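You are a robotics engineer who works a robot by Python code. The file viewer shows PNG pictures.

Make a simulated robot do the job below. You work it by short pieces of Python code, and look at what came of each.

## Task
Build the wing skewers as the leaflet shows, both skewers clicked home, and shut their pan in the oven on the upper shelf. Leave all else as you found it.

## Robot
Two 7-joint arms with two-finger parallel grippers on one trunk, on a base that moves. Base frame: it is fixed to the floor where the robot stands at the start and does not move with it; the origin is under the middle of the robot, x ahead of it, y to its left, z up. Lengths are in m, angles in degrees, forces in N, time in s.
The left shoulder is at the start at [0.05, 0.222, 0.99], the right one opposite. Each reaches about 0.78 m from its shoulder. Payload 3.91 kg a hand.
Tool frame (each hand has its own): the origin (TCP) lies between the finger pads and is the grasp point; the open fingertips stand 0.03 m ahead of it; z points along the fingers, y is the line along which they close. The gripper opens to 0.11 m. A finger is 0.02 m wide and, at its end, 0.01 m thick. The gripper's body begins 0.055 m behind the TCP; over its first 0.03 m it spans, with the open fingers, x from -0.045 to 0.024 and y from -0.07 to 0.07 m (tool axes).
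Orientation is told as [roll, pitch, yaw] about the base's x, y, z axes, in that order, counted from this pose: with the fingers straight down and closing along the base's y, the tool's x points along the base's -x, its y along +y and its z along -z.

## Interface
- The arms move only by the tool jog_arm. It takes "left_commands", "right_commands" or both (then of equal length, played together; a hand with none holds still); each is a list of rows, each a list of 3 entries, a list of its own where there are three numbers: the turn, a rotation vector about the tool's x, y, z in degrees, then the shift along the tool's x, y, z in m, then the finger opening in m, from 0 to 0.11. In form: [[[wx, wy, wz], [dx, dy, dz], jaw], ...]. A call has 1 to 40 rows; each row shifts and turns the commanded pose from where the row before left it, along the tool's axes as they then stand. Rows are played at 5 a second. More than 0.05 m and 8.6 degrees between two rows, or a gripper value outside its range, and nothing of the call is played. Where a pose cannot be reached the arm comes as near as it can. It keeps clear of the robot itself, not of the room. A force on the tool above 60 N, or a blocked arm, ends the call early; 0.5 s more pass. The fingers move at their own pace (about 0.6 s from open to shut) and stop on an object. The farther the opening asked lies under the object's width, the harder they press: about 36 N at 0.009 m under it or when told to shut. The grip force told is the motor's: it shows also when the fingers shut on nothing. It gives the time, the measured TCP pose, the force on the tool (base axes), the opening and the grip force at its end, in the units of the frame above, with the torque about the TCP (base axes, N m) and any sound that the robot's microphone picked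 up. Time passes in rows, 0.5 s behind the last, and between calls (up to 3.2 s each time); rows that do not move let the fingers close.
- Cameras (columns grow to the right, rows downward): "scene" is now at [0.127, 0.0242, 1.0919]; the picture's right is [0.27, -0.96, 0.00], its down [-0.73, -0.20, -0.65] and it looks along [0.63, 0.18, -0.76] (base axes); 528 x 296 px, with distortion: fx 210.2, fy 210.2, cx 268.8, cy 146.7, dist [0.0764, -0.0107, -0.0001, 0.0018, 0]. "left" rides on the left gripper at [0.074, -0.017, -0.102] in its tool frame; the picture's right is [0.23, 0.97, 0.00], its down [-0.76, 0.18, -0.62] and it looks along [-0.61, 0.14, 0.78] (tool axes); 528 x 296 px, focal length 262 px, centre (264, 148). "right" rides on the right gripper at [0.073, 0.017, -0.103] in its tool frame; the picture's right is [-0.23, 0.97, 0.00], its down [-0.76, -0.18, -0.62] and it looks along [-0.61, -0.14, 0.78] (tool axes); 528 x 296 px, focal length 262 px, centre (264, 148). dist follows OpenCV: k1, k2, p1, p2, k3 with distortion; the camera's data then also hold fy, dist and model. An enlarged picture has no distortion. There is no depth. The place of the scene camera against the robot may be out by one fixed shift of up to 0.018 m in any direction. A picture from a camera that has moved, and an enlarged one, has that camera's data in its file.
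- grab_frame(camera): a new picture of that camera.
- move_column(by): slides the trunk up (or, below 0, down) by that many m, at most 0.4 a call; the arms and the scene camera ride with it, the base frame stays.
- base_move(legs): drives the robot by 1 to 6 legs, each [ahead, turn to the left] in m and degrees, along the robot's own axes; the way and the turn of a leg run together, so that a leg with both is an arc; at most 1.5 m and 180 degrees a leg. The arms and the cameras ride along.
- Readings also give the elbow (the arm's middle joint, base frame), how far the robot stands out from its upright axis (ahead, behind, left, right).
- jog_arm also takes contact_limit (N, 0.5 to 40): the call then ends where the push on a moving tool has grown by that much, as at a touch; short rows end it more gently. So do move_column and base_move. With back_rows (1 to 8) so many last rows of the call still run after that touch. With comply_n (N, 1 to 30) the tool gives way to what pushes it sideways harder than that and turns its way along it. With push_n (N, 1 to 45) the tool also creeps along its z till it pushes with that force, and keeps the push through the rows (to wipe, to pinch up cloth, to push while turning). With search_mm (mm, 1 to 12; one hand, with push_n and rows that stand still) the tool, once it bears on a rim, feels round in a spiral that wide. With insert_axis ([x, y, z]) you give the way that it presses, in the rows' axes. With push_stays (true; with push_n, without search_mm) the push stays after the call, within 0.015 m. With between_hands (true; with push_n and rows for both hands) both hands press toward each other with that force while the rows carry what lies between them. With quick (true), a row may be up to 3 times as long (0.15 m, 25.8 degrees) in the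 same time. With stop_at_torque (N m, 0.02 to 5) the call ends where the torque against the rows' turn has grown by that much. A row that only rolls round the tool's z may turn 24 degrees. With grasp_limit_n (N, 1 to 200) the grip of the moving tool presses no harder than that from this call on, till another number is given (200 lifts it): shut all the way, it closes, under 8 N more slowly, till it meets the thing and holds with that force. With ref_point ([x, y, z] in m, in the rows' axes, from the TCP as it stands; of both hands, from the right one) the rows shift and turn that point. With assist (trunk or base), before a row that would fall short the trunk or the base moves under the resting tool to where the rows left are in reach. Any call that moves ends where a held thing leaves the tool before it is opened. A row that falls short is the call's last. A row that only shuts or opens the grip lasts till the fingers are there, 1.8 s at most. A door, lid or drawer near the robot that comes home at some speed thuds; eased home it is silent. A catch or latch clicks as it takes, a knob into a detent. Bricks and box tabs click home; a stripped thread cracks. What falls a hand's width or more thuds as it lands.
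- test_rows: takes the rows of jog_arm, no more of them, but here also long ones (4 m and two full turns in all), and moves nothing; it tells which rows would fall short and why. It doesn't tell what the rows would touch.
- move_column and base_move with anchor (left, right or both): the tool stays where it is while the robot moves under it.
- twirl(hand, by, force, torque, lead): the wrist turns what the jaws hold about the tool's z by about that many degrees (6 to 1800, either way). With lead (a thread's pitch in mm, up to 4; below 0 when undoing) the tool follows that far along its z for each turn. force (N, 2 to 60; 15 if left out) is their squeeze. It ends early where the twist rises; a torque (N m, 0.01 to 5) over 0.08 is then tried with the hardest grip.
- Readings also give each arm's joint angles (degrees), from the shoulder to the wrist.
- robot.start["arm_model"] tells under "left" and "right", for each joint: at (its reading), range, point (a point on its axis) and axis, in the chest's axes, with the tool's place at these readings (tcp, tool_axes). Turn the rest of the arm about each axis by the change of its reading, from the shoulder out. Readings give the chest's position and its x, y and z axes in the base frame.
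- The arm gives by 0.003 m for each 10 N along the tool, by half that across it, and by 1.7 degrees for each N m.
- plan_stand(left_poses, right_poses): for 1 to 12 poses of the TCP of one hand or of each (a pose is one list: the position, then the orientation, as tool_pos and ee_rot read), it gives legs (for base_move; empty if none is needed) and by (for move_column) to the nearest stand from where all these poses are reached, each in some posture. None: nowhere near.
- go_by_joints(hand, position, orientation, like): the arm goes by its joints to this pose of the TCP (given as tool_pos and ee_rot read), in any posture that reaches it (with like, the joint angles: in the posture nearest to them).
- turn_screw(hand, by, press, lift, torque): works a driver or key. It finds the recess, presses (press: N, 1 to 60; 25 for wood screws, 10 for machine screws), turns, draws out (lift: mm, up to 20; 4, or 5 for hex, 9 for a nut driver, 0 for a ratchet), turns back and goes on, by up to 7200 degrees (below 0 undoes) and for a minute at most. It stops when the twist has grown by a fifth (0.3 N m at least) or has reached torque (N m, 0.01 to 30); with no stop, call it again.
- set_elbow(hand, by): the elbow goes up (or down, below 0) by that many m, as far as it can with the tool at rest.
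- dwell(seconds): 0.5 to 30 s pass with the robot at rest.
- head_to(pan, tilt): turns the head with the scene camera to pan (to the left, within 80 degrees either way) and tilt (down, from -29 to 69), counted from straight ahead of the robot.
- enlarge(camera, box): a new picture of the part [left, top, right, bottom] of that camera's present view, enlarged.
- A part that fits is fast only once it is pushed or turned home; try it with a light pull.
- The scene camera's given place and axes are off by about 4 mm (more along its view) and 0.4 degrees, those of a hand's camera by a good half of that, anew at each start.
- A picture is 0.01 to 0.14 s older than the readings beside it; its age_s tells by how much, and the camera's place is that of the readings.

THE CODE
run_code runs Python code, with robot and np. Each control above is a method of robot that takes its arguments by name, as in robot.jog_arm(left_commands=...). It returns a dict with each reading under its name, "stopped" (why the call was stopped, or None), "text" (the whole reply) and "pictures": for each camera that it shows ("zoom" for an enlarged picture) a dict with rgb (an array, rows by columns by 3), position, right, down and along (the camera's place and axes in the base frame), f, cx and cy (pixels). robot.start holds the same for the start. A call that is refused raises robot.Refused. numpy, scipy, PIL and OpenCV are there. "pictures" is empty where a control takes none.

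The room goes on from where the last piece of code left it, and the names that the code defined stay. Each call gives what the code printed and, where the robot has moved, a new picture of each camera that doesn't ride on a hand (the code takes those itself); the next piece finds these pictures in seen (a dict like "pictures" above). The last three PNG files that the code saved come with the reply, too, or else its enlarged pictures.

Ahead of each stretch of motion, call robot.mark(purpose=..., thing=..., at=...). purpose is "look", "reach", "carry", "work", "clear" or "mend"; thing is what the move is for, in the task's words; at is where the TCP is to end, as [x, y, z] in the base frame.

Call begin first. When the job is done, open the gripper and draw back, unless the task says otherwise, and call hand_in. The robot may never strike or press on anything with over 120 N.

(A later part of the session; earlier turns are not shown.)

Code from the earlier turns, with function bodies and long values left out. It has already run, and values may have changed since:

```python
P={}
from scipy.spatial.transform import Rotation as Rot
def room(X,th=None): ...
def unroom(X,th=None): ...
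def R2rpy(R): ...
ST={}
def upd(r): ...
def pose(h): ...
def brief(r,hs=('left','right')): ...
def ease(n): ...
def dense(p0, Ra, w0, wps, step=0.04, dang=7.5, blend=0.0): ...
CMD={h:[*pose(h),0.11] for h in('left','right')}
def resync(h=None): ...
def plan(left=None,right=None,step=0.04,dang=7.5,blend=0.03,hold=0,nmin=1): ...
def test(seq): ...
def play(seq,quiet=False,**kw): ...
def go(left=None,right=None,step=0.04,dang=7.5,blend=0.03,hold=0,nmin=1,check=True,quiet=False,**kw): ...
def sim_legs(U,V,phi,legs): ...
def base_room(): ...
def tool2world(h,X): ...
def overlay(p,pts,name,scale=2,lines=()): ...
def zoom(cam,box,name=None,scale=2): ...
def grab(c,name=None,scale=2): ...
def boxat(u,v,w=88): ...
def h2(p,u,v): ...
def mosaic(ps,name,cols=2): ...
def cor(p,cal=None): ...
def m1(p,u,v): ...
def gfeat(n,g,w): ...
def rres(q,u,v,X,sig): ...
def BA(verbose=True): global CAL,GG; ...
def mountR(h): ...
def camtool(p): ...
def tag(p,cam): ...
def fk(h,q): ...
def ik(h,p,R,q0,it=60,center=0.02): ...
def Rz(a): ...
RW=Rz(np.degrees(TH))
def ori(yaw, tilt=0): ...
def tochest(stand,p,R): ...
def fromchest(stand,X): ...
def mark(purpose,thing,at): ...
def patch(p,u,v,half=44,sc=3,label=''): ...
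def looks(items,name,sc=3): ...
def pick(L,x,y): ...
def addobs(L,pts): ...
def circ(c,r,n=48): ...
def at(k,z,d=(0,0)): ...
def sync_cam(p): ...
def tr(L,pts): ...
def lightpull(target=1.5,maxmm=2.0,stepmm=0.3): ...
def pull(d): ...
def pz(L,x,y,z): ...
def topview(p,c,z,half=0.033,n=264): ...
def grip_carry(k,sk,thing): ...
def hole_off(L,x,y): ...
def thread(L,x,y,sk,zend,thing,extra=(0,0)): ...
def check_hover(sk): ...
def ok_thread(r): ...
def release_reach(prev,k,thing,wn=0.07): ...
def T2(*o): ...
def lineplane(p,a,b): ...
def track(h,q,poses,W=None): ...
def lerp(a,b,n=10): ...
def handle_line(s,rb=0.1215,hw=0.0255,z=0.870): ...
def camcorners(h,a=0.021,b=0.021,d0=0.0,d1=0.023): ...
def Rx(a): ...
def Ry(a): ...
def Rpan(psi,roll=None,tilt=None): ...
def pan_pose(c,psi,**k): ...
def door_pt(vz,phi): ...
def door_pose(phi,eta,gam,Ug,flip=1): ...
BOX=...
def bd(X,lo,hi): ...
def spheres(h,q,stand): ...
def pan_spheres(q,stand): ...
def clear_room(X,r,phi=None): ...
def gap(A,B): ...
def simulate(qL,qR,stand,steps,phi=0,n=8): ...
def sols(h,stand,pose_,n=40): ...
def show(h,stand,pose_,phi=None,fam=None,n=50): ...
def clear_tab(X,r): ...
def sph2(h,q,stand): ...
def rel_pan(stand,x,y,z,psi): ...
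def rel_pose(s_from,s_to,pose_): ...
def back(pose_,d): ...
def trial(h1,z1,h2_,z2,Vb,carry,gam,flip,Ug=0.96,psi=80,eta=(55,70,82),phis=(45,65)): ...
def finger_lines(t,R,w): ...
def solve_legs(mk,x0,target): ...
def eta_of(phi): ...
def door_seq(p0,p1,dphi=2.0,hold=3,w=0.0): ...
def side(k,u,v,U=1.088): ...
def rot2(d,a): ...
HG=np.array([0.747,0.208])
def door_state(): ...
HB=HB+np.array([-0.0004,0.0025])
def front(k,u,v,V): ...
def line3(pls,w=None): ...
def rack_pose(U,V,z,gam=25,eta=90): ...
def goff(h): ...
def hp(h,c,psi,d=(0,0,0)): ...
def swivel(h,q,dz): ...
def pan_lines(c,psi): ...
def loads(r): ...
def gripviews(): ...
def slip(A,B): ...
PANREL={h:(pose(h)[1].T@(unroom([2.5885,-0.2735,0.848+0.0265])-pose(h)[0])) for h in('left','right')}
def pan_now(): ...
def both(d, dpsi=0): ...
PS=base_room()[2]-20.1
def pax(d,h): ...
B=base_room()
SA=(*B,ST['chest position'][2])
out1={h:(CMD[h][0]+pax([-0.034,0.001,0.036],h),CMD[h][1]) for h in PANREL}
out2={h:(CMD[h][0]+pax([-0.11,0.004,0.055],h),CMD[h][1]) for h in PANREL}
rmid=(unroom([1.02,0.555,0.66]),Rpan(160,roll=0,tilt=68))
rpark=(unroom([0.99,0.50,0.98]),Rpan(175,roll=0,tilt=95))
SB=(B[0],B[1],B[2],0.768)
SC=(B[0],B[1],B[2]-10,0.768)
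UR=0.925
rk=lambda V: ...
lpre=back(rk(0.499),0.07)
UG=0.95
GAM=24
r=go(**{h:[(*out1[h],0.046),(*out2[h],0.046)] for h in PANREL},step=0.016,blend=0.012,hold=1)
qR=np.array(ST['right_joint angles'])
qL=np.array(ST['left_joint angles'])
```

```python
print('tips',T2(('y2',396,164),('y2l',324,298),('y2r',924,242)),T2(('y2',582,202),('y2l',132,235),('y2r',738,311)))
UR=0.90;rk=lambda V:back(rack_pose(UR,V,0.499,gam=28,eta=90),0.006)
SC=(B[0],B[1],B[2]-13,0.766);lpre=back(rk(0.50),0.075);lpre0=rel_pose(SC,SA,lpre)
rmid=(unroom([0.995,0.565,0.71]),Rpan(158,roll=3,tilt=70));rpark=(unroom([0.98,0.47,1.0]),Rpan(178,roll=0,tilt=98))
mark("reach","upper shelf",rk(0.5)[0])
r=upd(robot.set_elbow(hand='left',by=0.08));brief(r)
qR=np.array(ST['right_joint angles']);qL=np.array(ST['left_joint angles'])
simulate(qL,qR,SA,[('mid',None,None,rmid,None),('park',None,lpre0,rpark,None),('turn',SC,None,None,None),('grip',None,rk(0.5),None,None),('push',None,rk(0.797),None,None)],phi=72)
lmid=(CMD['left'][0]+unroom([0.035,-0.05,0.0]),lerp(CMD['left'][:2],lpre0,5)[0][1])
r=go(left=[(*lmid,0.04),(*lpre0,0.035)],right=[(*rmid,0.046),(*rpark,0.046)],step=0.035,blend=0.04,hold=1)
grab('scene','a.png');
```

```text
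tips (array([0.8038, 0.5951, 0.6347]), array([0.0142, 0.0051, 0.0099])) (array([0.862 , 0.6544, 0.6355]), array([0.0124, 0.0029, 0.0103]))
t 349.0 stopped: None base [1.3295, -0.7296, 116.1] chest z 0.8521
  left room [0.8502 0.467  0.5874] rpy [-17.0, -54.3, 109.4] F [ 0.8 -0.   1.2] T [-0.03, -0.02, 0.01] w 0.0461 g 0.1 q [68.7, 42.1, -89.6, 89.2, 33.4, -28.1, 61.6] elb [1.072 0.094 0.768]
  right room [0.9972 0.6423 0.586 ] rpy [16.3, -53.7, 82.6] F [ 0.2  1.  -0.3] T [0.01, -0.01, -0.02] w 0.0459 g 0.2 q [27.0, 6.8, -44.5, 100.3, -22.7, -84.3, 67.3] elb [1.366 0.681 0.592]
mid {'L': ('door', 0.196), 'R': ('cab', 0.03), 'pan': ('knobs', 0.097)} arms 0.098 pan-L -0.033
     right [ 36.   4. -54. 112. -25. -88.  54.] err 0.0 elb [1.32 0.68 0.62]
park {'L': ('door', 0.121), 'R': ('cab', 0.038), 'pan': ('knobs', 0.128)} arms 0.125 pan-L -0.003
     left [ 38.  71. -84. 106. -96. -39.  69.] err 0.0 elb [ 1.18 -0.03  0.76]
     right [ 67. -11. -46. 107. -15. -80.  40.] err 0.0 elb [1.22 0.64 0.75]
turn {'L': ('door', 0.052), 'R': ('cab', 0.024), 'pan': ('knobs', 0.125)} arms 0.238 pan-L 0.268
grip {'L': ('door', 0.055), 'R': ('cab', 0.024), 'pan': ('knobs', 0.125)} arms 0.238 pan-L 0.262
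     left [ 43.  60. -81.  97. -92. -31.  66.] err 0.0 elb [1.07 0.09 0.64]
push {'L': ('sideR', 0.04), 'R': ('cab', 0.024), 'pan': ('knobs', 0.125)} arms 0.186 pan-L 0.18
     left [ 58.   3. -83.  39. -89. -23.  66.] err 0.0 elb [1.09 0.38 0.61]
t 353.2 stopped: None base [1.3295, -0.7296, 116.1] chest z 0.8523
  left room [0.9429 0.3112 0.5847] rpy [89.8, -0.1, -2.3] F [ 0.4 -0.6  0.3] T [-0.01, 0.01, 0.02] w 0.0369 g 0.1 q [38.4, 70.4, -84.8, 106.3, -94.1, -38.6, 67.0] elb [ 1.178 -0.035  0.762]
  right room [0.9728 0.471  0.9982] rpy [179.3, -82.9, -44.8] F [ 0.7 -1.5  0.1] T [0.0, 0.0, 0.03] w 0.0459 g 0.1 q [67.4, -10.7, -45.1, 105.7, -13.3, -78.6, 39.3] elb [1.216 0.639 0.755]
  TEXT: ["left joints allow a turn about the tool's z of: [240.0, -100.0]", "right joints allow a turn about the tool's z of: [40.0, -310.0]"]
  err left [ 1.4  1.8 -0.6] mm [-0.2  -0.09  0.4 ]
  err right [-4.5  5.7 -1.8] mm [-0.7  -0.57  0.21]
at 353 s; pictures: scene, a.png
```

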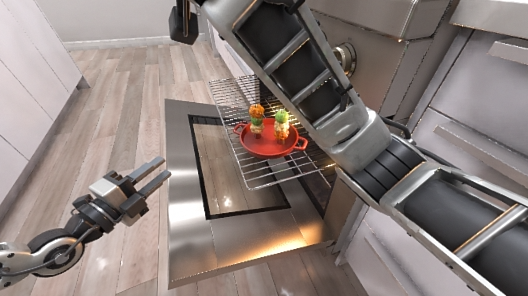

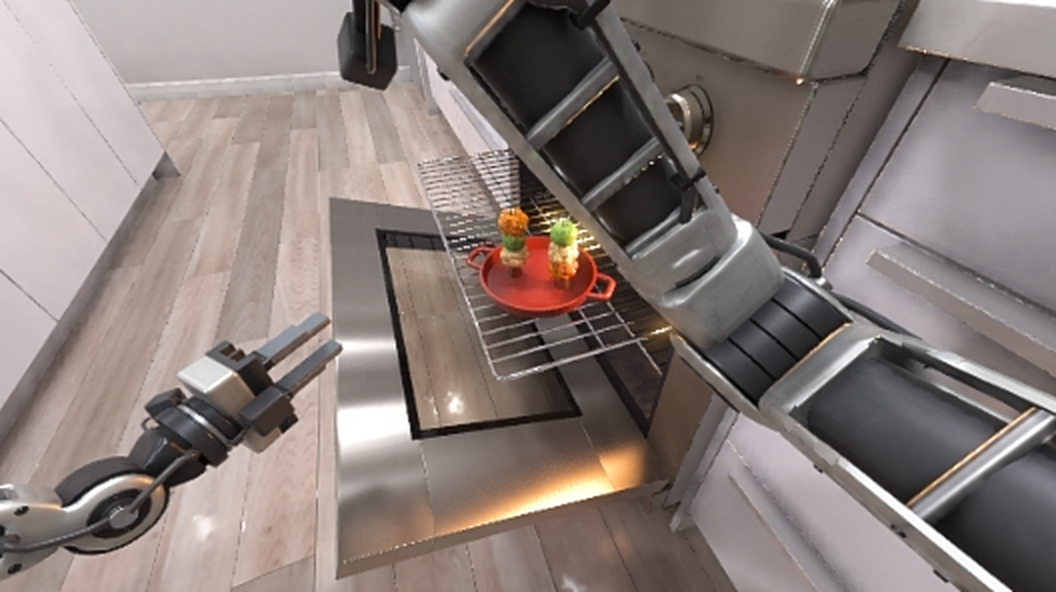

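```python
print('tips',T2(('y2l',324,298),('y2r',924,242)),T2(('y2l',132,235),('y2r',738,311)))
r=upd(robot.base_move(legs=[[0,-12.5]]));brief(r);print(base_room())
assert room(pose('left')[0])[1]<0.455
r=upd(robot.move_column(by=-0.086));brief(r);resync()
p=grab('left');P['z1l']=p;overlay(cor(p),[],'b.png',lines=[[unroom([U,0.502,0.499]) for U in np.linspace(0.8,0.97,8)]])
P['z1s']=grab('scene','a.png')
```

```text
tips (array([0.8018, 0.6055, 0.6343]), array([0.0002, 0.0002])) (array([0.8594, 0.6675, 0.6357]), array([0.0003, 0.0003]))
t 354.7 stopped: None base [1.3266, -0.7362, 103.9] chest z 0.8523
  left room [0.9394 0.4243 0.5845] rpy [89.6, -0.2, -14.7] F [-0.2 -0.6  0.6] T [0.0, 0.03, 0.0] w 0.0369 g 0.0 q [38.3, 70.5, -84.8, 106.3, -94.2, -38.6, 67.1] elb [1.091 0.039 0.762]
  right room [1.0028 0.5749 0.9986] rpy [179.2, -82.9, -57.1] F [-0.6 -0.3  0.1] T [0.0, -0.03, 0.0] w 0.0459 g 0.1 q [67.3, -10.7, -45.1, 105.7, -13.3, -78.6, 39.3] elb [1.28  0.692 0.756]
(np.float64(1.4677158467984164), np.float64(0.38427619371593635), np.float64(147.60000000000002))
t 356.3 stopped: None base [1.3266, -0.7362, 103.9] chest z 0.7659
  left room [0.9416 0.4247 0.4995] rpy [89.7, -0.1, -14.9] F [ 1.2 -0.7 -0.6] T [0.0, 0.01, 0.0] w 0.0369 g 0.1 q [38.5, 70.6, -84.8, 106.5, -94.0, -38.5, 67.0] elb [1.094 0.036 0.675]
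  right room [1.0031 0.5739 0.9134] rpy [179.2, -82.9, -57.1] F [-0.6  0.6  0.4] T [0.02, 0.0, -0.01] w 0.0459 g 0.1 q [67.6, -10.7, -45.0, 105.6, -13.2, -78.7, 39.3] elb [1.279 0.689 0.671]
at 356 s; pictures: scene, b.png, a.png
```

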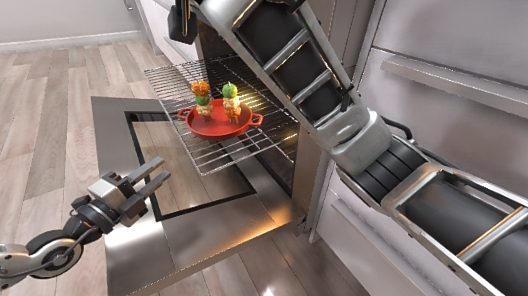

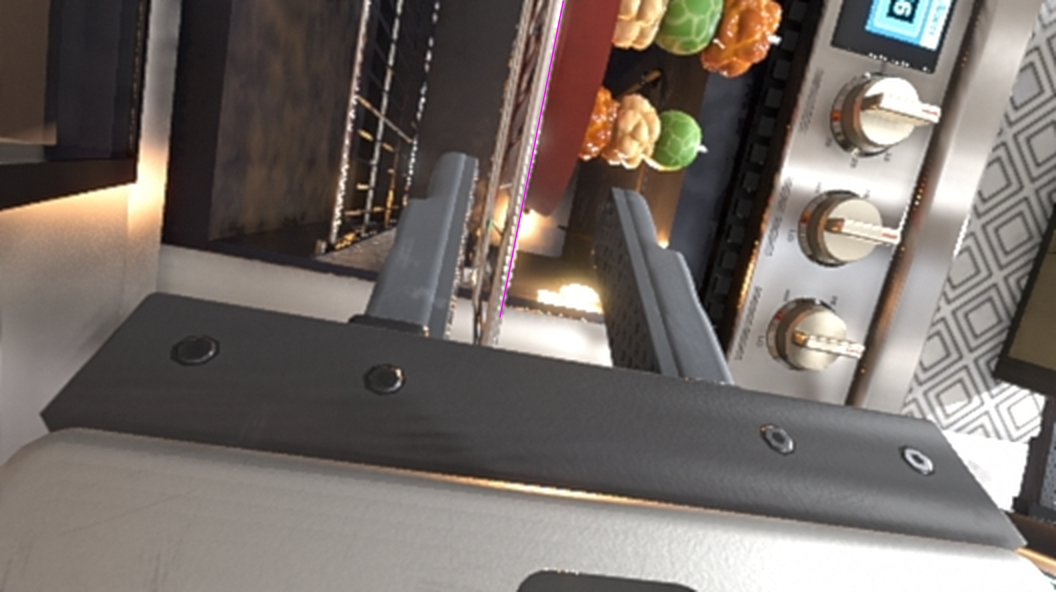

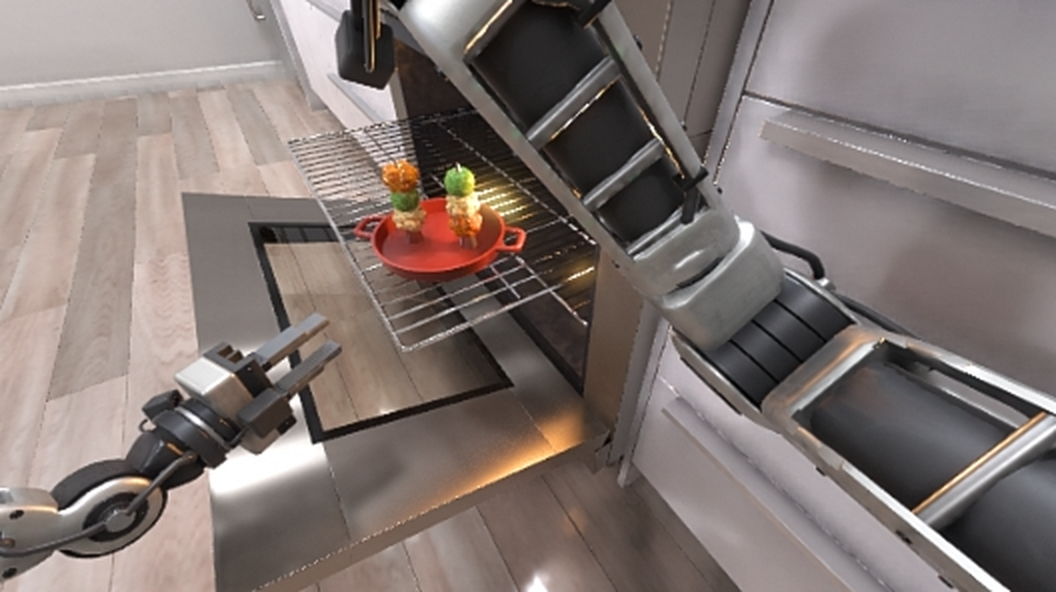

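```python
rk=lambda V:back(rack_pose(UR-(V-0.5)*0.005,V,0.4983,gam=28,eta=90),0.006)
print(test(plan(left=[(*rk(0.5),0.03),(*rk(0.803),0)])))
r=go(left=[(*rk(0.5),0.028)],step=0.018,hold=1)
r=go(left=[(*rk(0.5),0.0)],hold=3,grasp_limit_n=30);print(room(r['left_mean force']))
assert 0.004<r['left_width']<0.012
mark("work","upper shelf, slid home",rk(0.797)[0])
r=go(left=[(*rk(0.525),0)],step=0.006,hold=2,contact_limit=16)
assert not r['stopped']
r=go(left=[(*rk(0.803),0)],step=0.01,hold=2,contact_limit=5)
p=grab('left','b.png');grab('scene','a.png');
```

```text
every row is in reach
t 357.9 stopped: None base [1.3266, -0.7362, 103.9] chest z 0.7659
  left room [0.901  0.4927 0.498 ] rpy [89.8, -0.1, -15.3] F [ 0.  -1.1 -0.4] T [0.02, 0.01, -0.05] w 0.03 g 0.1 q [43.5, 58.3, -81.5, 95.6, -91.2, -30.8, 65.8] elb [1.072 0.086 0.646]
  TEXT: ["left joints allow a turn about the tool's z of: [240.0, -100.0]"]
  err left [-2.7 -0.2 -0.3] mm [-0.22 -0.04  0.4 ]
t 359.7 stopped: None base [1.3266, -0.7362, 103.9] chest z 0.7659
  left room [0.9007 0.4929 0.4981] rpy [90.0, 0.0, -15.4] F [-2.6  0.8  2.7] T [0.03, -0.07, -0.24] w 0.0068 g 32.9 q [43.5, 58.1, -81.5, 95.4, -91.5, -31.0, 65.9] elb [1.069 0.09  0.643]
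  TEXT: ["left joints allow a turn about the tool's z of: [240.0, -100.0]"]
  err left [-2.8  0.2 -0.2] mm [-0.  -0.   0.3]
[-0.8451  0.7831  1.25  ]
t 361.6 stopped: None base [1.3266, -0.7363, 103.9] chest z 0.7659
  left room [0.9007 0.516  0.4987] rpy [90.1, 0.0, -15.3] F [ 3.2 -4.5  4.7] T [0.11, -0.01, 0.25] w 0.0068 g 33.4 q [43.8, 54.3, -80.3, 93.5, -88.3, -29.5, 62.0] elb [1.07  0.104 0.63 ]
  TEXT: ["left joints allow a turn about the tool's z of: [230.0, -110.0]"]
  err left [-4.  -1.3  0.4] mm [ 0.1  -0.03  0.4 ]
t 374.0 stopped: stopped in row 37 (left hand): the force on the tool changed by as much as was asked; the commanded pose now lies on the row's line, as far along as the tool got base [1.3267, -0.7361, 103.8] chest z 0.7662
  left room [0.8983 0.7897 0.4984] rpy [90.1, 0.0, -15.4] F [ 0.  -2.5  3.8] T [0.07, 0.05, 0.05] w 0.0068 g 33.0 q [59.6, -0.6, -85.8, 32.2, -93.2, -24.1, 73.8] elb [1.102 0.383 0.619]
  TEXT: ["left joints allow a turn about the tool's z of: [250.0, -100.0]", "stopped in row 37 (left hand): the force on the tool changed by as much as was asked; the commanded pose now lies on the row's line, as far along as the tool got"]
  err left [-7.7 -3.7  0.1] mm [ 0.1  -0.03  0.3 ]
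at 374 s; pictures: scene, b.png, a.png
```

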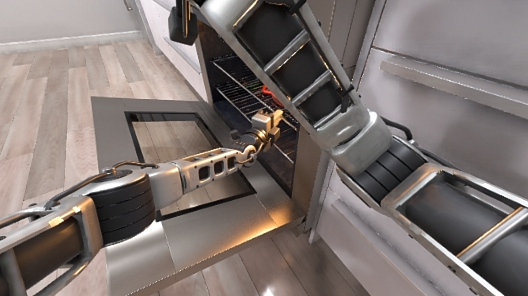

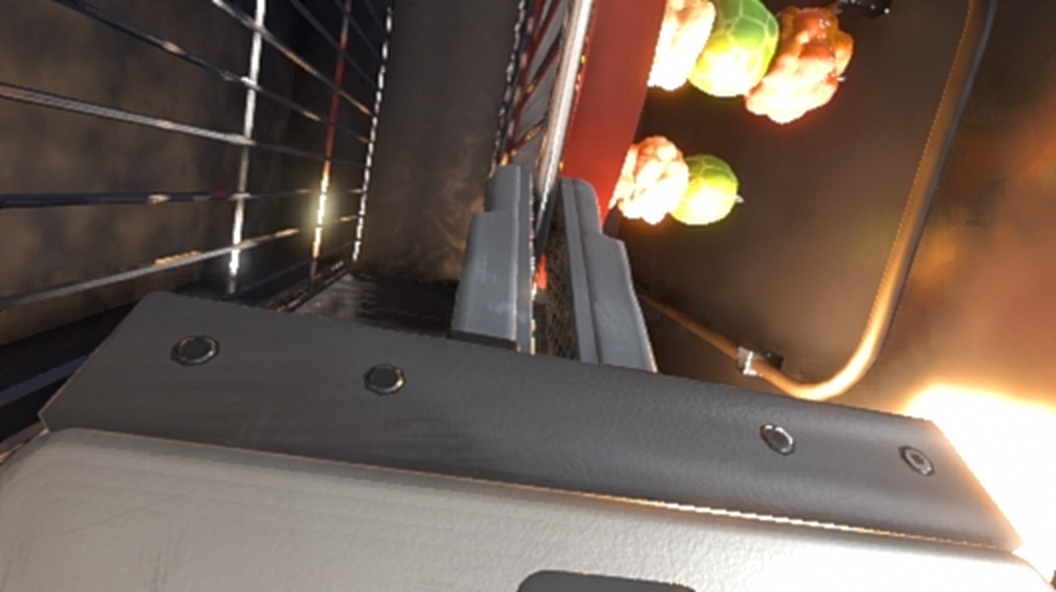

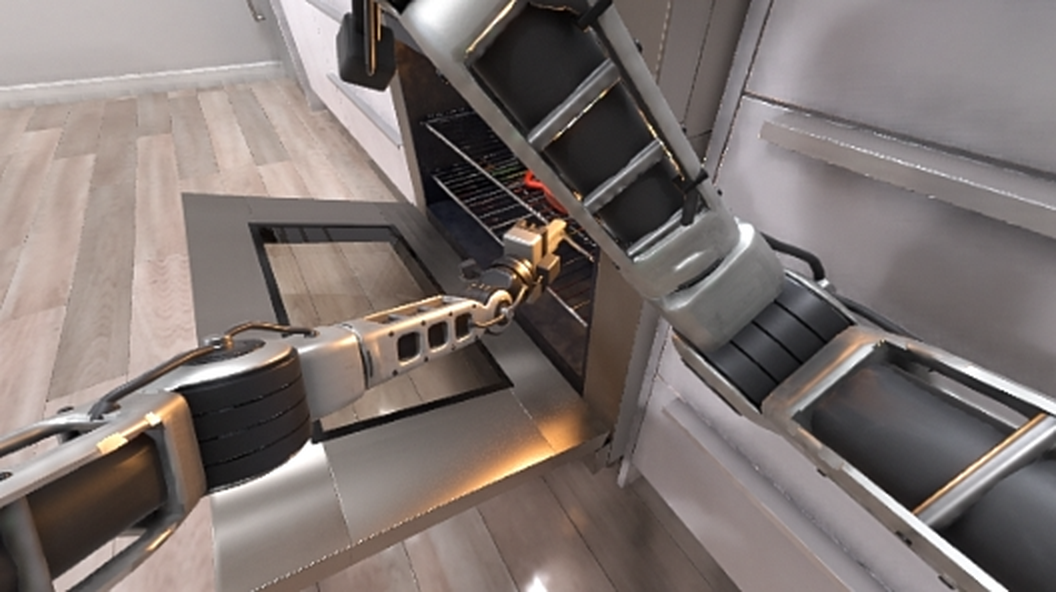

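```python
print(UG,GAM,HG,HB)
print(room(pose('left')[0]), CMD['left'])
```

```text
0.95 24 [0.747 0.208] [0.6798 0.6568]
[0.8983 0.7897 0.4984] [array([ 1.195 , -0.0497,  0.4984]), array([[-0.9641, -0.0005,  0.2656],
       [ 0.2656, -0.0017,  0.9641],
       [ 0.    ,  1.    ,  0.0017]]), 0.0]
at 374 s; pictures: none, as the robot has not moved
```

```python
p0,R0,_=CMD['left']
A=back((p0,R0),0.12)
mark('clear','upper shelf',A[0])
r=play({'left':[(p0,R0,0.035)]},quiet=True)
print(r['left_width'])
r=go(left=[(*A,0.035)],step=0.03)
pl=grab('left','l.png')
ps=grab('scene','s.png')
```

```text
0.0346
t 376.3 stopped: None base [1.3266, -0.7362, 103.9] chest z 0.7654
  left room [0.9542 0.6851 0.4972] rpy [90.1, 0.0, -15.3] F [ 0.5  0.2 -0.5] T [0.0, -0.03, 0.02] w 0.0346 g 0.0 q [45.2, 25.7, -75.9, 80.3, -64.3, -28.3, 28.9] elb [1.076 0.241 0.574]
  TEXT: ["left joints allow a turn about the tool's z of: [240.0, -260.0]"]
  err left [ 0.1  1.5 -1. ] mm [ 89.52 -12.02 -12.  ]
at 376 s; pictures: scene, l.png, s.png
```

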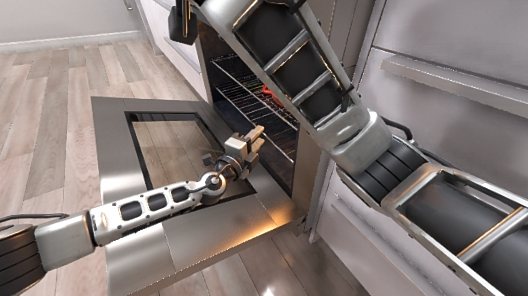

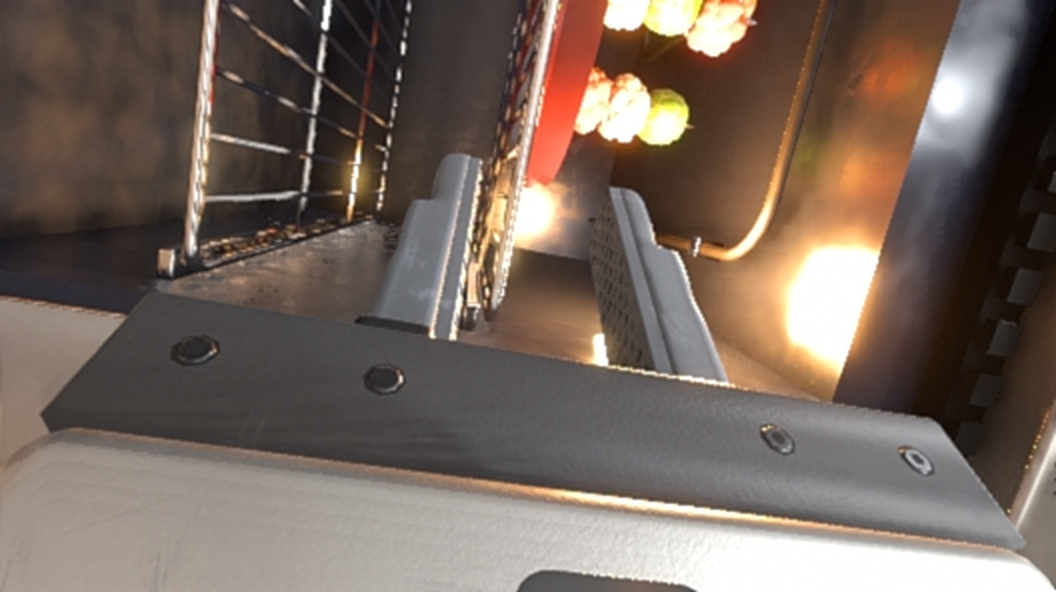

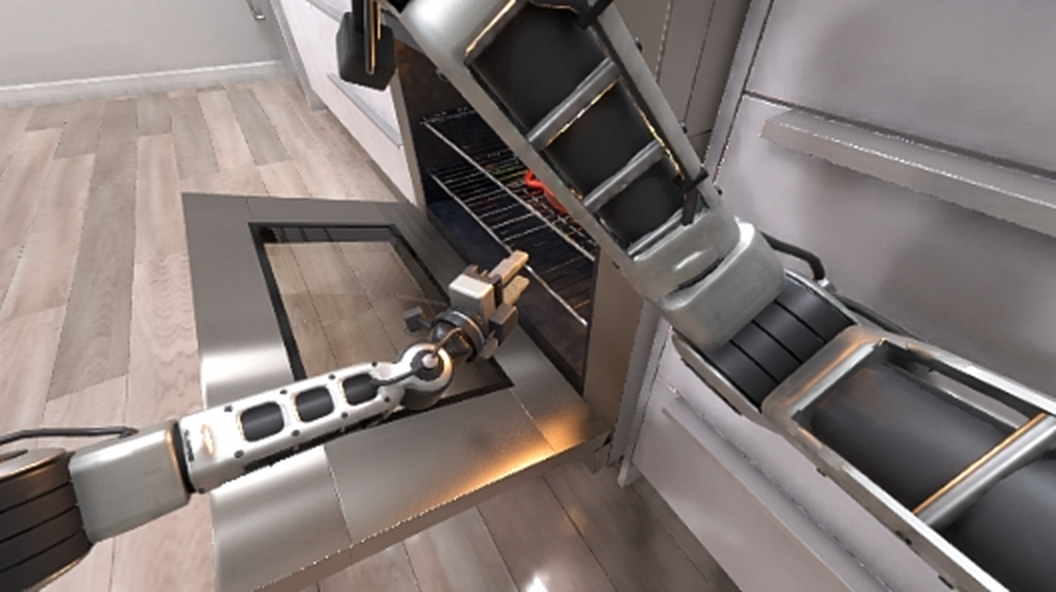

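```python
R0=np.diag([-1.,1,-1])
p_,R_=pose('left'); print(Rot.from_matrix(R_@CMD['left'][1].T).as_rotvec(degrees=True).round(2))
print(base_room(), ST['chest position'], room(ST['chest position']))
```

```text
[-0.   0.   0.1]
(np.float64(1.4677158467984164), np.float64(0.38427619371593635), np.float64(147.60000000000002)) [1.328, -0.7341, 0.7654] [1.4673 0.3868 0.7654]
at 376 s; pictures: none, as the robot has not moved
```

```python
stand=(1.4673,0.3868,147.6,0.7654)
qL=ST['left_joint angles'];qR=ST['right_joint angles']
G=door_pose(71.7,86,GAM,UG)
W1=(unroom([0.97,0.19,0.50]),G[1])
W2=back(G,0.10)
print(room(W2[0]),room(G[0]))
steps=[('over',None,W1,None,None),('down',None,W2,None,None),('in',None,G,None,None)]
for a,b in[(71.7,50),(50,25),(25,0)]:
    steps.append((f'close{b}',None,(lambda t,a=a,b=b:door_pose(a+(b-a)*t,eta_of(a+(b-a)*t),GAM,UG)),None,b))
simulate(qL,qR,stand,steps,phi=71.7,n=12)
seq=plan(left=[(*W1,0.04),(*W2,0.04)],blend=0.05)
print(len(seq['left']),test(seq))
print(RW.T@CMD['left'][1]); print(RW.T@G[1])
```

```text
[0.9907 0.2086 0.2915] [0.95   0.2997 0.2851]
over {'L': ('door', 0.032), 'R': ('cab', 0.028), 'pan': ('knobs', 0.129)} arms 0.242 pan-L 0.255
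     left [  20.   96.  -88.   97. -126.  -67.  101.] err 0.0 elb [ 1.15 -0.03  0.78]
down {'L': ('door', 0.048), 'R': ('cab', 0.028), 'pan': ('knobs', 0.129)} arms 0.247 pan-L 0.308
     left [  13.   54.  -92.   47. -124.  -81.  101.] err 0.0 elb [1.15 0.05 0.58]
in {'L': ('door', 0.016), 'R': ('cab', 0.028), 'pan': ('knobs', 0.129)} arms 0.247 pan-L 0.304
     left [  22.   48.  -92.   47. -125.  -70.  102.] err 0.0 elb [1.13 0.09 0.57]
close50 {'L': ('door', 0.017), 'R': ('cab', 0.028), 'pan': ('knobs', 0.129)} arms 0.247 pan-L 0.304
     left [  32.   76.  -84.  102. -113.  -35.   80.] err 0.0 elb [1.11 0.01 0.69]
close25 {'L': ('door', 0.036), 'R': ('cab', 0.028), 'pan': ('knobs', 0.129)} arms 0.177 pan-L 0.148
     left [ 75.  70. -98. 121.  -9. -21. -10.] err 0.0 elb [1.06 0.06 0.73]
close0 {'L': ('knobs', 0.03), 'R': ('cab', 0.028), 'pan': ('knobs', 0.129)} arms 0.049 pan-L 0.024
     left [ 100.   32. -109.   99.   32.  -34.  -25.] err 0.0 elb [1.01 0.25 0.81]
24 every row is in reach
[[-0.8805  0.0008 -0.4741]
 [-0.4741 -0.0015  0.8805]
 [ 0.      1.      0.0017]]
[[-0.9135 -0.     -0.4067]
 [-0.4057  0.0698  0.9113]
 [ 0.0284  0.9976 -0.0637]]
at 376 s; pictures: scene
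```

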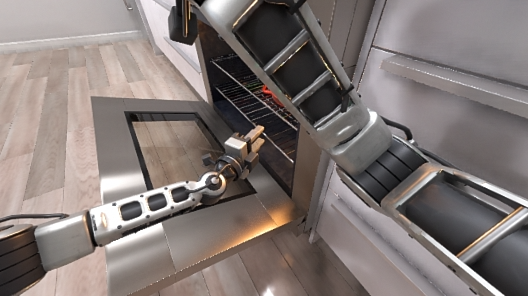

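```python
W1=(unroom([0.975,0.19,0.515]),G[1])
mark('reach','oven door handle',G[0])
r=go(left=[(*W1,0.042),(*W2,0.042)],blend=0.05)
pl=grab('left')
v_,z_=door_pt(HB,71.7)
pts=[unroom([u,v_,z_]) for u in np.arange(0.6,1.06,0.05)]
overlay(cor(pl),pts,'l.png')
```

```text
t 381.3 stopped: None base [1.3266, -0.7362, 103.9] chest z 0.7638
  left room [0.9916 0.2095 0.2916] rpy [86.4, 1.5, -20.0] F [ 0.2  0.1 -0.1] T [0.02, -0.02, -0.01] w 0.0407 g 0.1 q [13.0, 54.3, -92.7, 46.6, -124.0, -81.7, 101.2] elb [1.142 0.057 0.58 ]
  TEXT: ["left joints allow a turn about the tool's z of: [280.0, -70.0]"]
  err left [1.2 0.  0.1] mm [ 0.01 -0.14 -0.25]
at 381 s; pictures: scene, l.png
```

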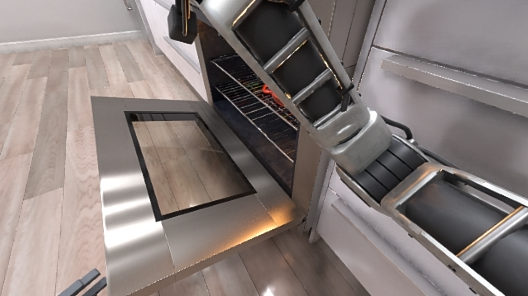

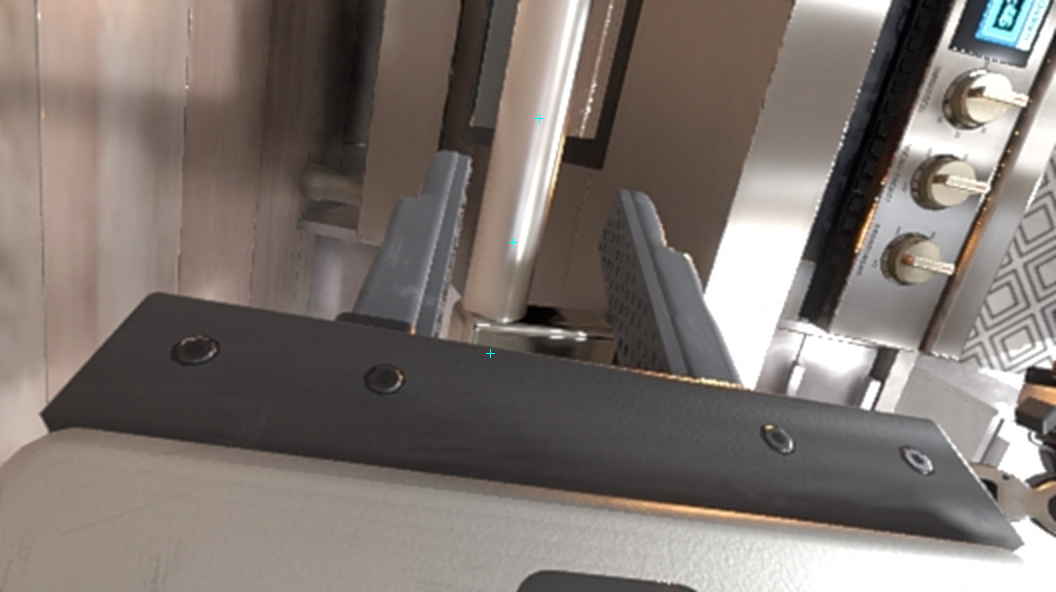

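```python
pz=cor(zoom('left',[200,0,420,124]))
c=room(pz['position'])
def edges(v,z,rad=0.01375):
    d=np.array([v,z])-c[1:];L=np.linalg.norm(d);d/=L;n=np.array([-d[1],d[0]]);s=rad/L
    out=[]
    for sg in(1,-1):
        t=np.array([v,z])+rad*(sg*n*np.sqrt(1-s*s)-d*s)
        out.append([unroom([u,*t]) for u in(0.88,1.0)])
    return out
Ls=edges(v_,z_)+[[unroom([u,*door_pt([0.738,0.71],71.7)]) for u in(0.88,1.0)]]
overlay(pz,[],'z.png',lines=Ls)
```

```text
at 381 s; pictures: z.png
```

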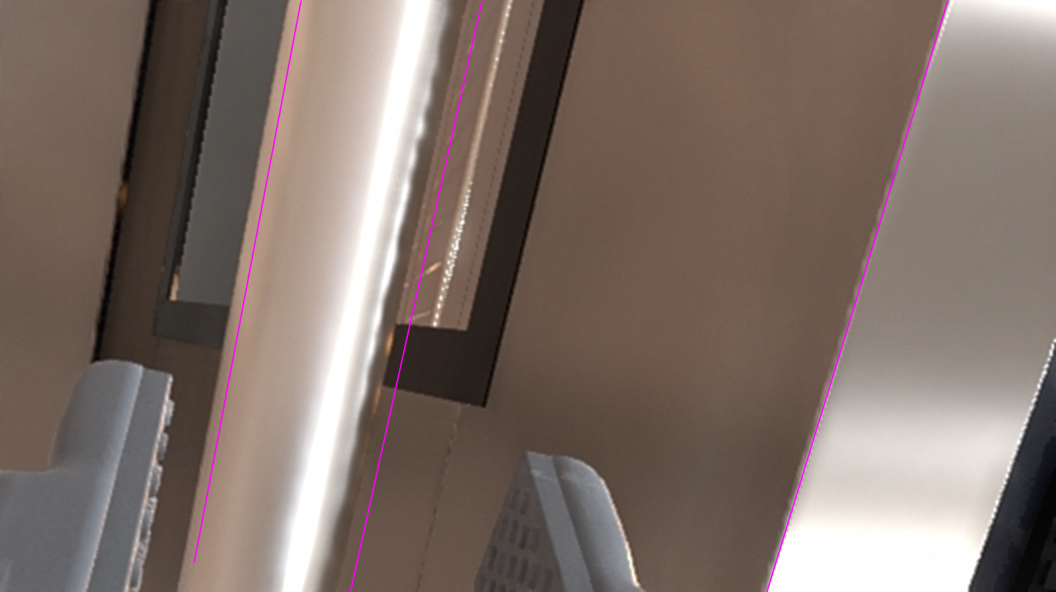

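```python
G=door_pose(71.9,eta_of(71.9),GAM,UG)
mark('reach','oven door handle',G[0])
r=go(left=[(*G,0.042)],step=0.025,quiet=True)
print(r['stopped'],room(r['left_contact_force']))
if not r['stopped'] and np.linalg.norm(r['left_contact_force'])<3:
    r=play({'left':[(*G,0.0)]*3},grasp_limit_n=22)
    door_state()
pl=grab('left','l.png')
```

```text
None [ 0.0691 -0.0723  1.1   ]
t 384.3 stopped: None base [1.3266, -0.7362, 103.9] chest z 0.7638
  left room [0.9487 0.3008 0.2841] rpy [86.5, 1.5, -19.9] F [0.1 1.2 3.6] T [0.03, 0.03, 0.03] w 0.0279 g 21.5 q [21.9, 47.2, -92.0, 45.1, -125.2, -70.8, 102.2] elb [1.127 0.1   0.563]
  TEXT: ["left joints allow a turn about the tool's z of: [280.0, -70.0]"]
  err left [-0.   1.8  0.6] mm [ 0.13 -0.19 -0.15]
phi 71.8 radius 0.4527 of 0.4538 radial F -0.1 closing F 1.5
at 384 s; pictures: scene, l.png
```

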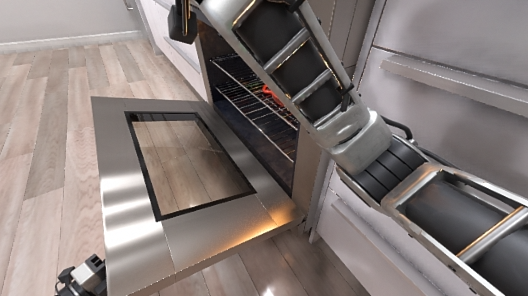

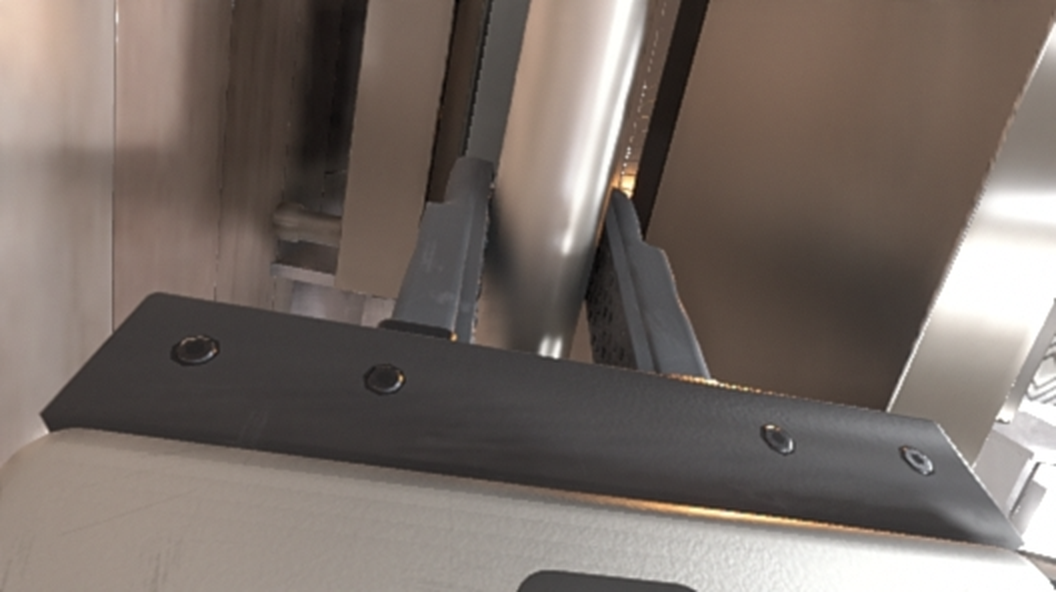

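```python
stand=(1.4673,0.3868,147.6,ST['chest position'][2])
X,rr=spheres('right',np.array(ST['right_joint angles'],float),stand)
for ph in(40,30,20,10,5,0):
    Y=np.array([[x[0],*door_pt(x[1:],-ph)] for x in X]); print(ph,(bd(Y,[0.188,0.66,0.205],[1.09,0.785,0.712])-rr).min().round(3))
s=door_seq(71.9,0,dphi=2.7,hold=0); print(len(s['left']),test(s))
```

```text
40 0.201
30 0.141
20 0.116
10 0.114
5 0.112
0 0.114
35 every row is in reach
at 384 s; pictures: scene
```

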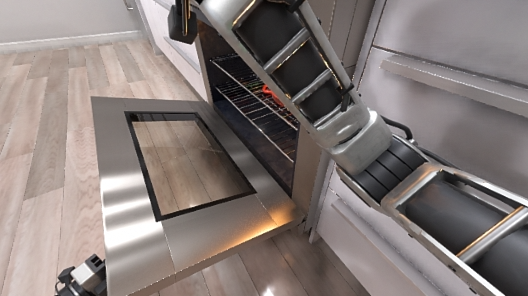

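```python
E=door_pose(0,eta_of(0),GAM,UG)
mark('work','oven door',E[0])
r=play(door_seq(71.9,8,dphi=2.4,hold=2))
door_state()
pl=grab('left','l.png'); pr=grab('right','r.png')
```

```text
t 391.8 stopped: None base [1.3266, -0.7362, 103.9] chest z 0.7667
  left room [0.945  0.614  0.6405] rpy [66.0, 10.3, -21.6] F [-4.8 -4.8  0.2] T [-0.2, 0.19, 0.02] w 0.0279 g 21.2 q [96.5, 45.4, -107.8, 110.2, 22.0, -33.0, -22.2] elb [1.011 0.183 0.788]
  TEXT: ["left joints allow a turn about the tool's z of: [210.0, -280.0]"]
  err left [-6.3  0.6 -2.6] mm [-0.46  0.48  0.29]
phi 8.6 radius 0.4525 of 0.4538 radial F 1.3 closing F -4.7
at 392 s; pictures: scene, l.png, r.png
```

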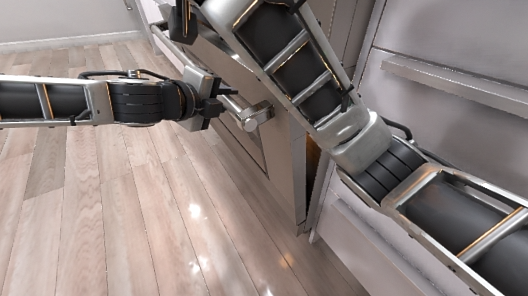

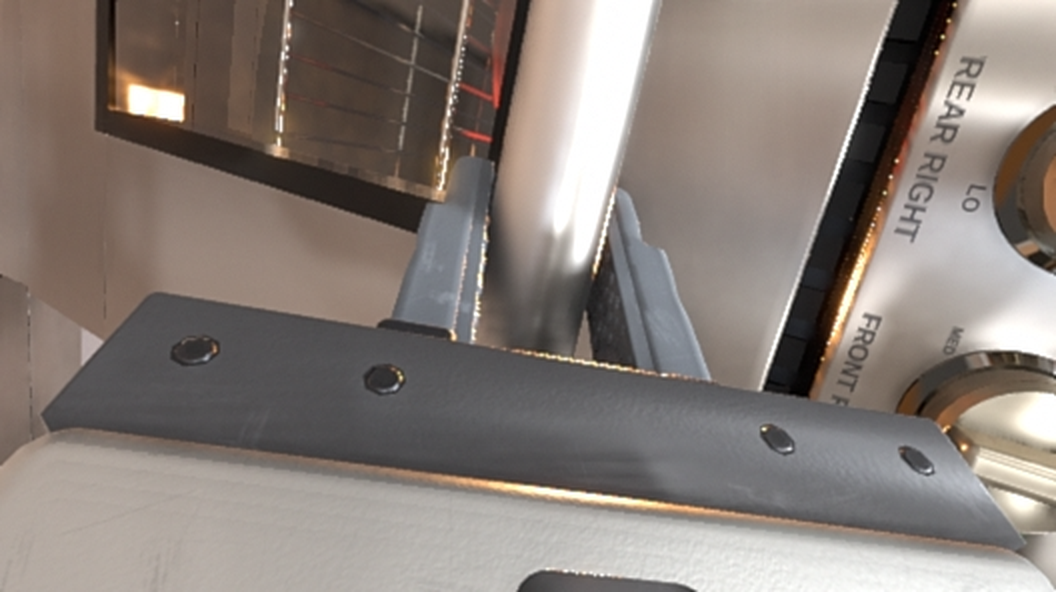

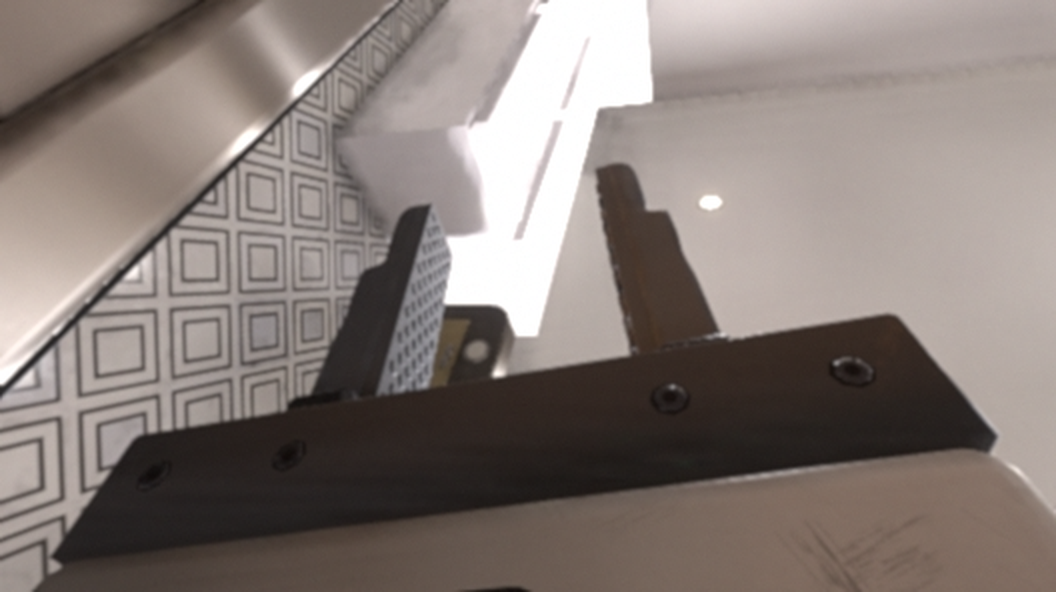

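```python
n=16
s=[]
for t in ease(n):
    ph=8+(-0.8-8)*t
    s.append((*door_pose(ph,eta_of(max(ph,0)),GAM,0.95-0.006*min(1,t*2)),0.0))
r=play({'left':s+[s[-1]]*2},contact_limit=12)
try: door_state()
except Exception as e: print(e)
pl=grab('left','l.png'); ps=grab('scene','s.png')
```

```text
t 395.6 stopped: stopped in row 15 (left hand): the force on the tool changed by as much as was asked; the commanded pose now lies on the row's line, as far along as the tool got base [1.3267, -0.7362, 103.8] chest z 0.7667
  left room [0.9457 0.6785 0.6559] rpy [63.5, 10.9, -22.5] F [ 2.9 -5.2  0.8] T [0.07, -0.01, 0.11] w 0.0279 g 22.2 q [100.5, 32.5, -109.0, 98.6, 32.7, -32.9, -26.0] elb [1.01  0.246 0.811]
  TEXT: ["left joints allow a turn about the tool's z of: [210.0, -270.0]", 'heard: click', "stopped in row 15 (left hand): the force on the tool changed by as much as was asked; the commanded pose now lies on the row's line, as far along as the tool got"]
  err left [-4.  -6.6 -1.8] mm [-0.58  0.12 -0.15]
phi 0.2 radius 0.4531 of 0.4538 radial F 0.6 closing F -4.8
at 396 s; pictures: scene, l.png, s.png
```

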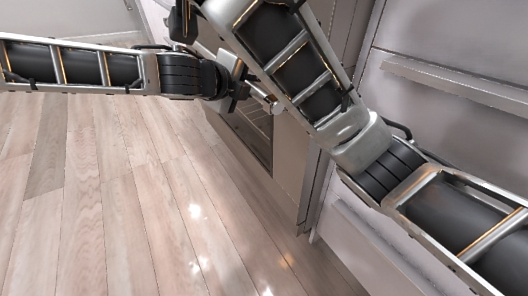

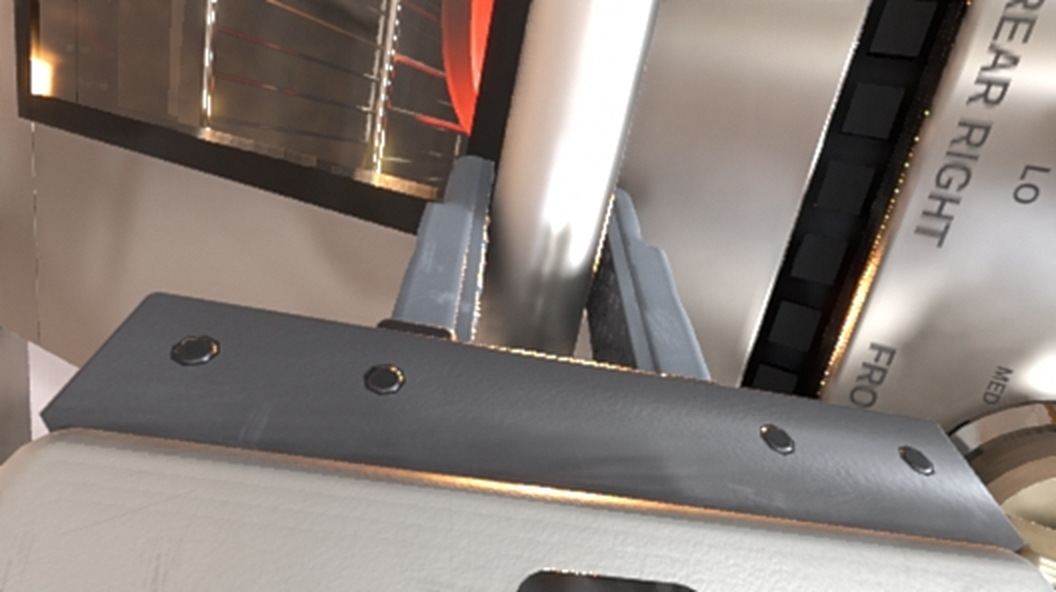

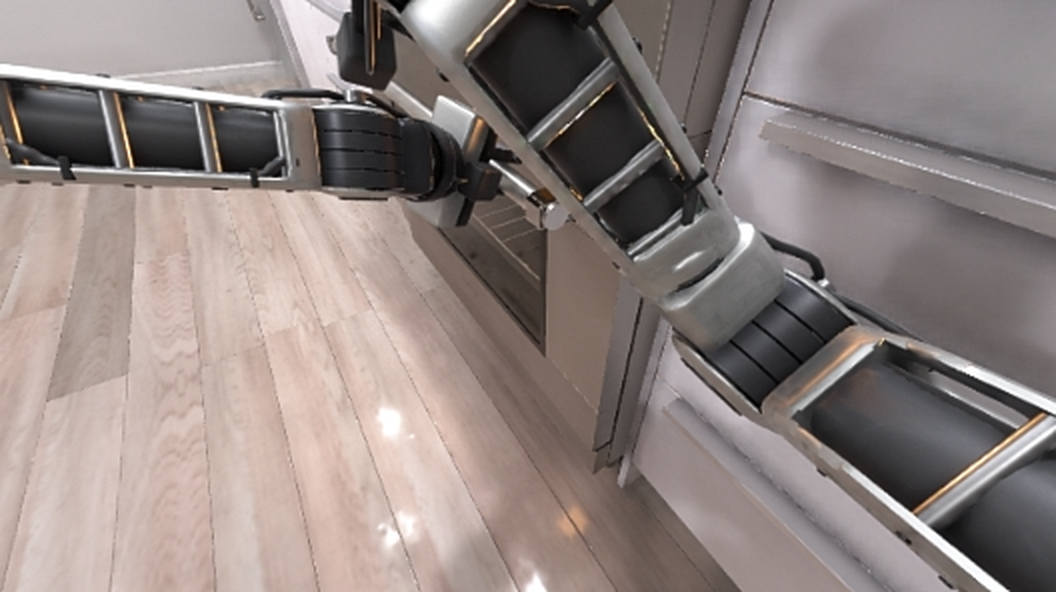

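```python
pz=zoom('scene',[230,130,400,250],'z.png')
P_,R_,_=CMD['left']
B1=back((P_,R_),0.055)
B2=(unroom(room(B1[0])+[0.03,-0.20,-0.01]),R_)
stand=(1.4673,0.3868,147.6,ST['chest position'][2])
Pr,Rr,_=CMD['right']
print(room(B1[0]),room(B2[0]),room(Pr))
hd=np.radians(147.6)
st2=(stand[0]-0.25*np.cos(hd),stand[1]-0.25*np.sin(hd),147.6,stand[3])
simulate(ST['left_joint angles'],ST['right_joint angles'],stand,[('b1',None,B1,None,None),('b2',None,B2,None,None),('rev',st2,None,None,None)],phi=0,n=8)
print(test(plan(left=[(*B1,0.042),(*B2,0.042)])))
print([l for l in ST['text'].split('\n') if l.startswith('stands')], BOX)
```

```text
[0.9678 0.6343 0.68  ] [0.9978 0.4343 0.67  ] [1.0031 0.5739 0.9134]
b1 {'L': ('knobs', 0.036), 'R': ('cab', 0.028), 'pan': ('knobs', 0.13)} arms 0.035 pan-L 0.022
     left [ 105.   40. -109.  111.   34.  -37.  -26.] err 0.0 elb [1.01 0.2  0.82]
b2 {'L': ('knobs', 0.091), 'R': ('cab', 0.028), 'pan': ('knobs', 0.13)} arms 0.05 pan-L 0.033
     left [ 117.   86. -121.  140.   46.  -31.  -54.] err 0.0 elb [ 1.12 -0.    0.77]
rev {'L': ('island', 0.231), 'R': ('cab', 0.045), 'pan': ('knobs', 0.145)} arms 0.129 pan-L 0.072
every row is in reach
['stands out: [0.631, 0.293, 0.434, 0.293]'] {'cab': ([1.09, 0.78, 0], [3, 1.5, 0.905]), 'knobs': ([0.25, 0.685, 0.755], [1.03, 0.8, 0.835]), 'panel': ([0.18, 0.725, 0.715], [1.1, 1.4, 0.92]), 'grate': ([0.18, 0.77, 0.9], [1.09, 1.4, 0.96]), 'sideR': ([0.988, 0.776, 0], [1.09, 1.4, 0.72]), 'roof': ([0.18, 0.776, 0.663], [1.09, 1.4, 0.72]), 'island': ([-1, -1.2, 0], [1.38, -0.43, 0.91])}
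at 396 s; pictures: scene, z.png
```

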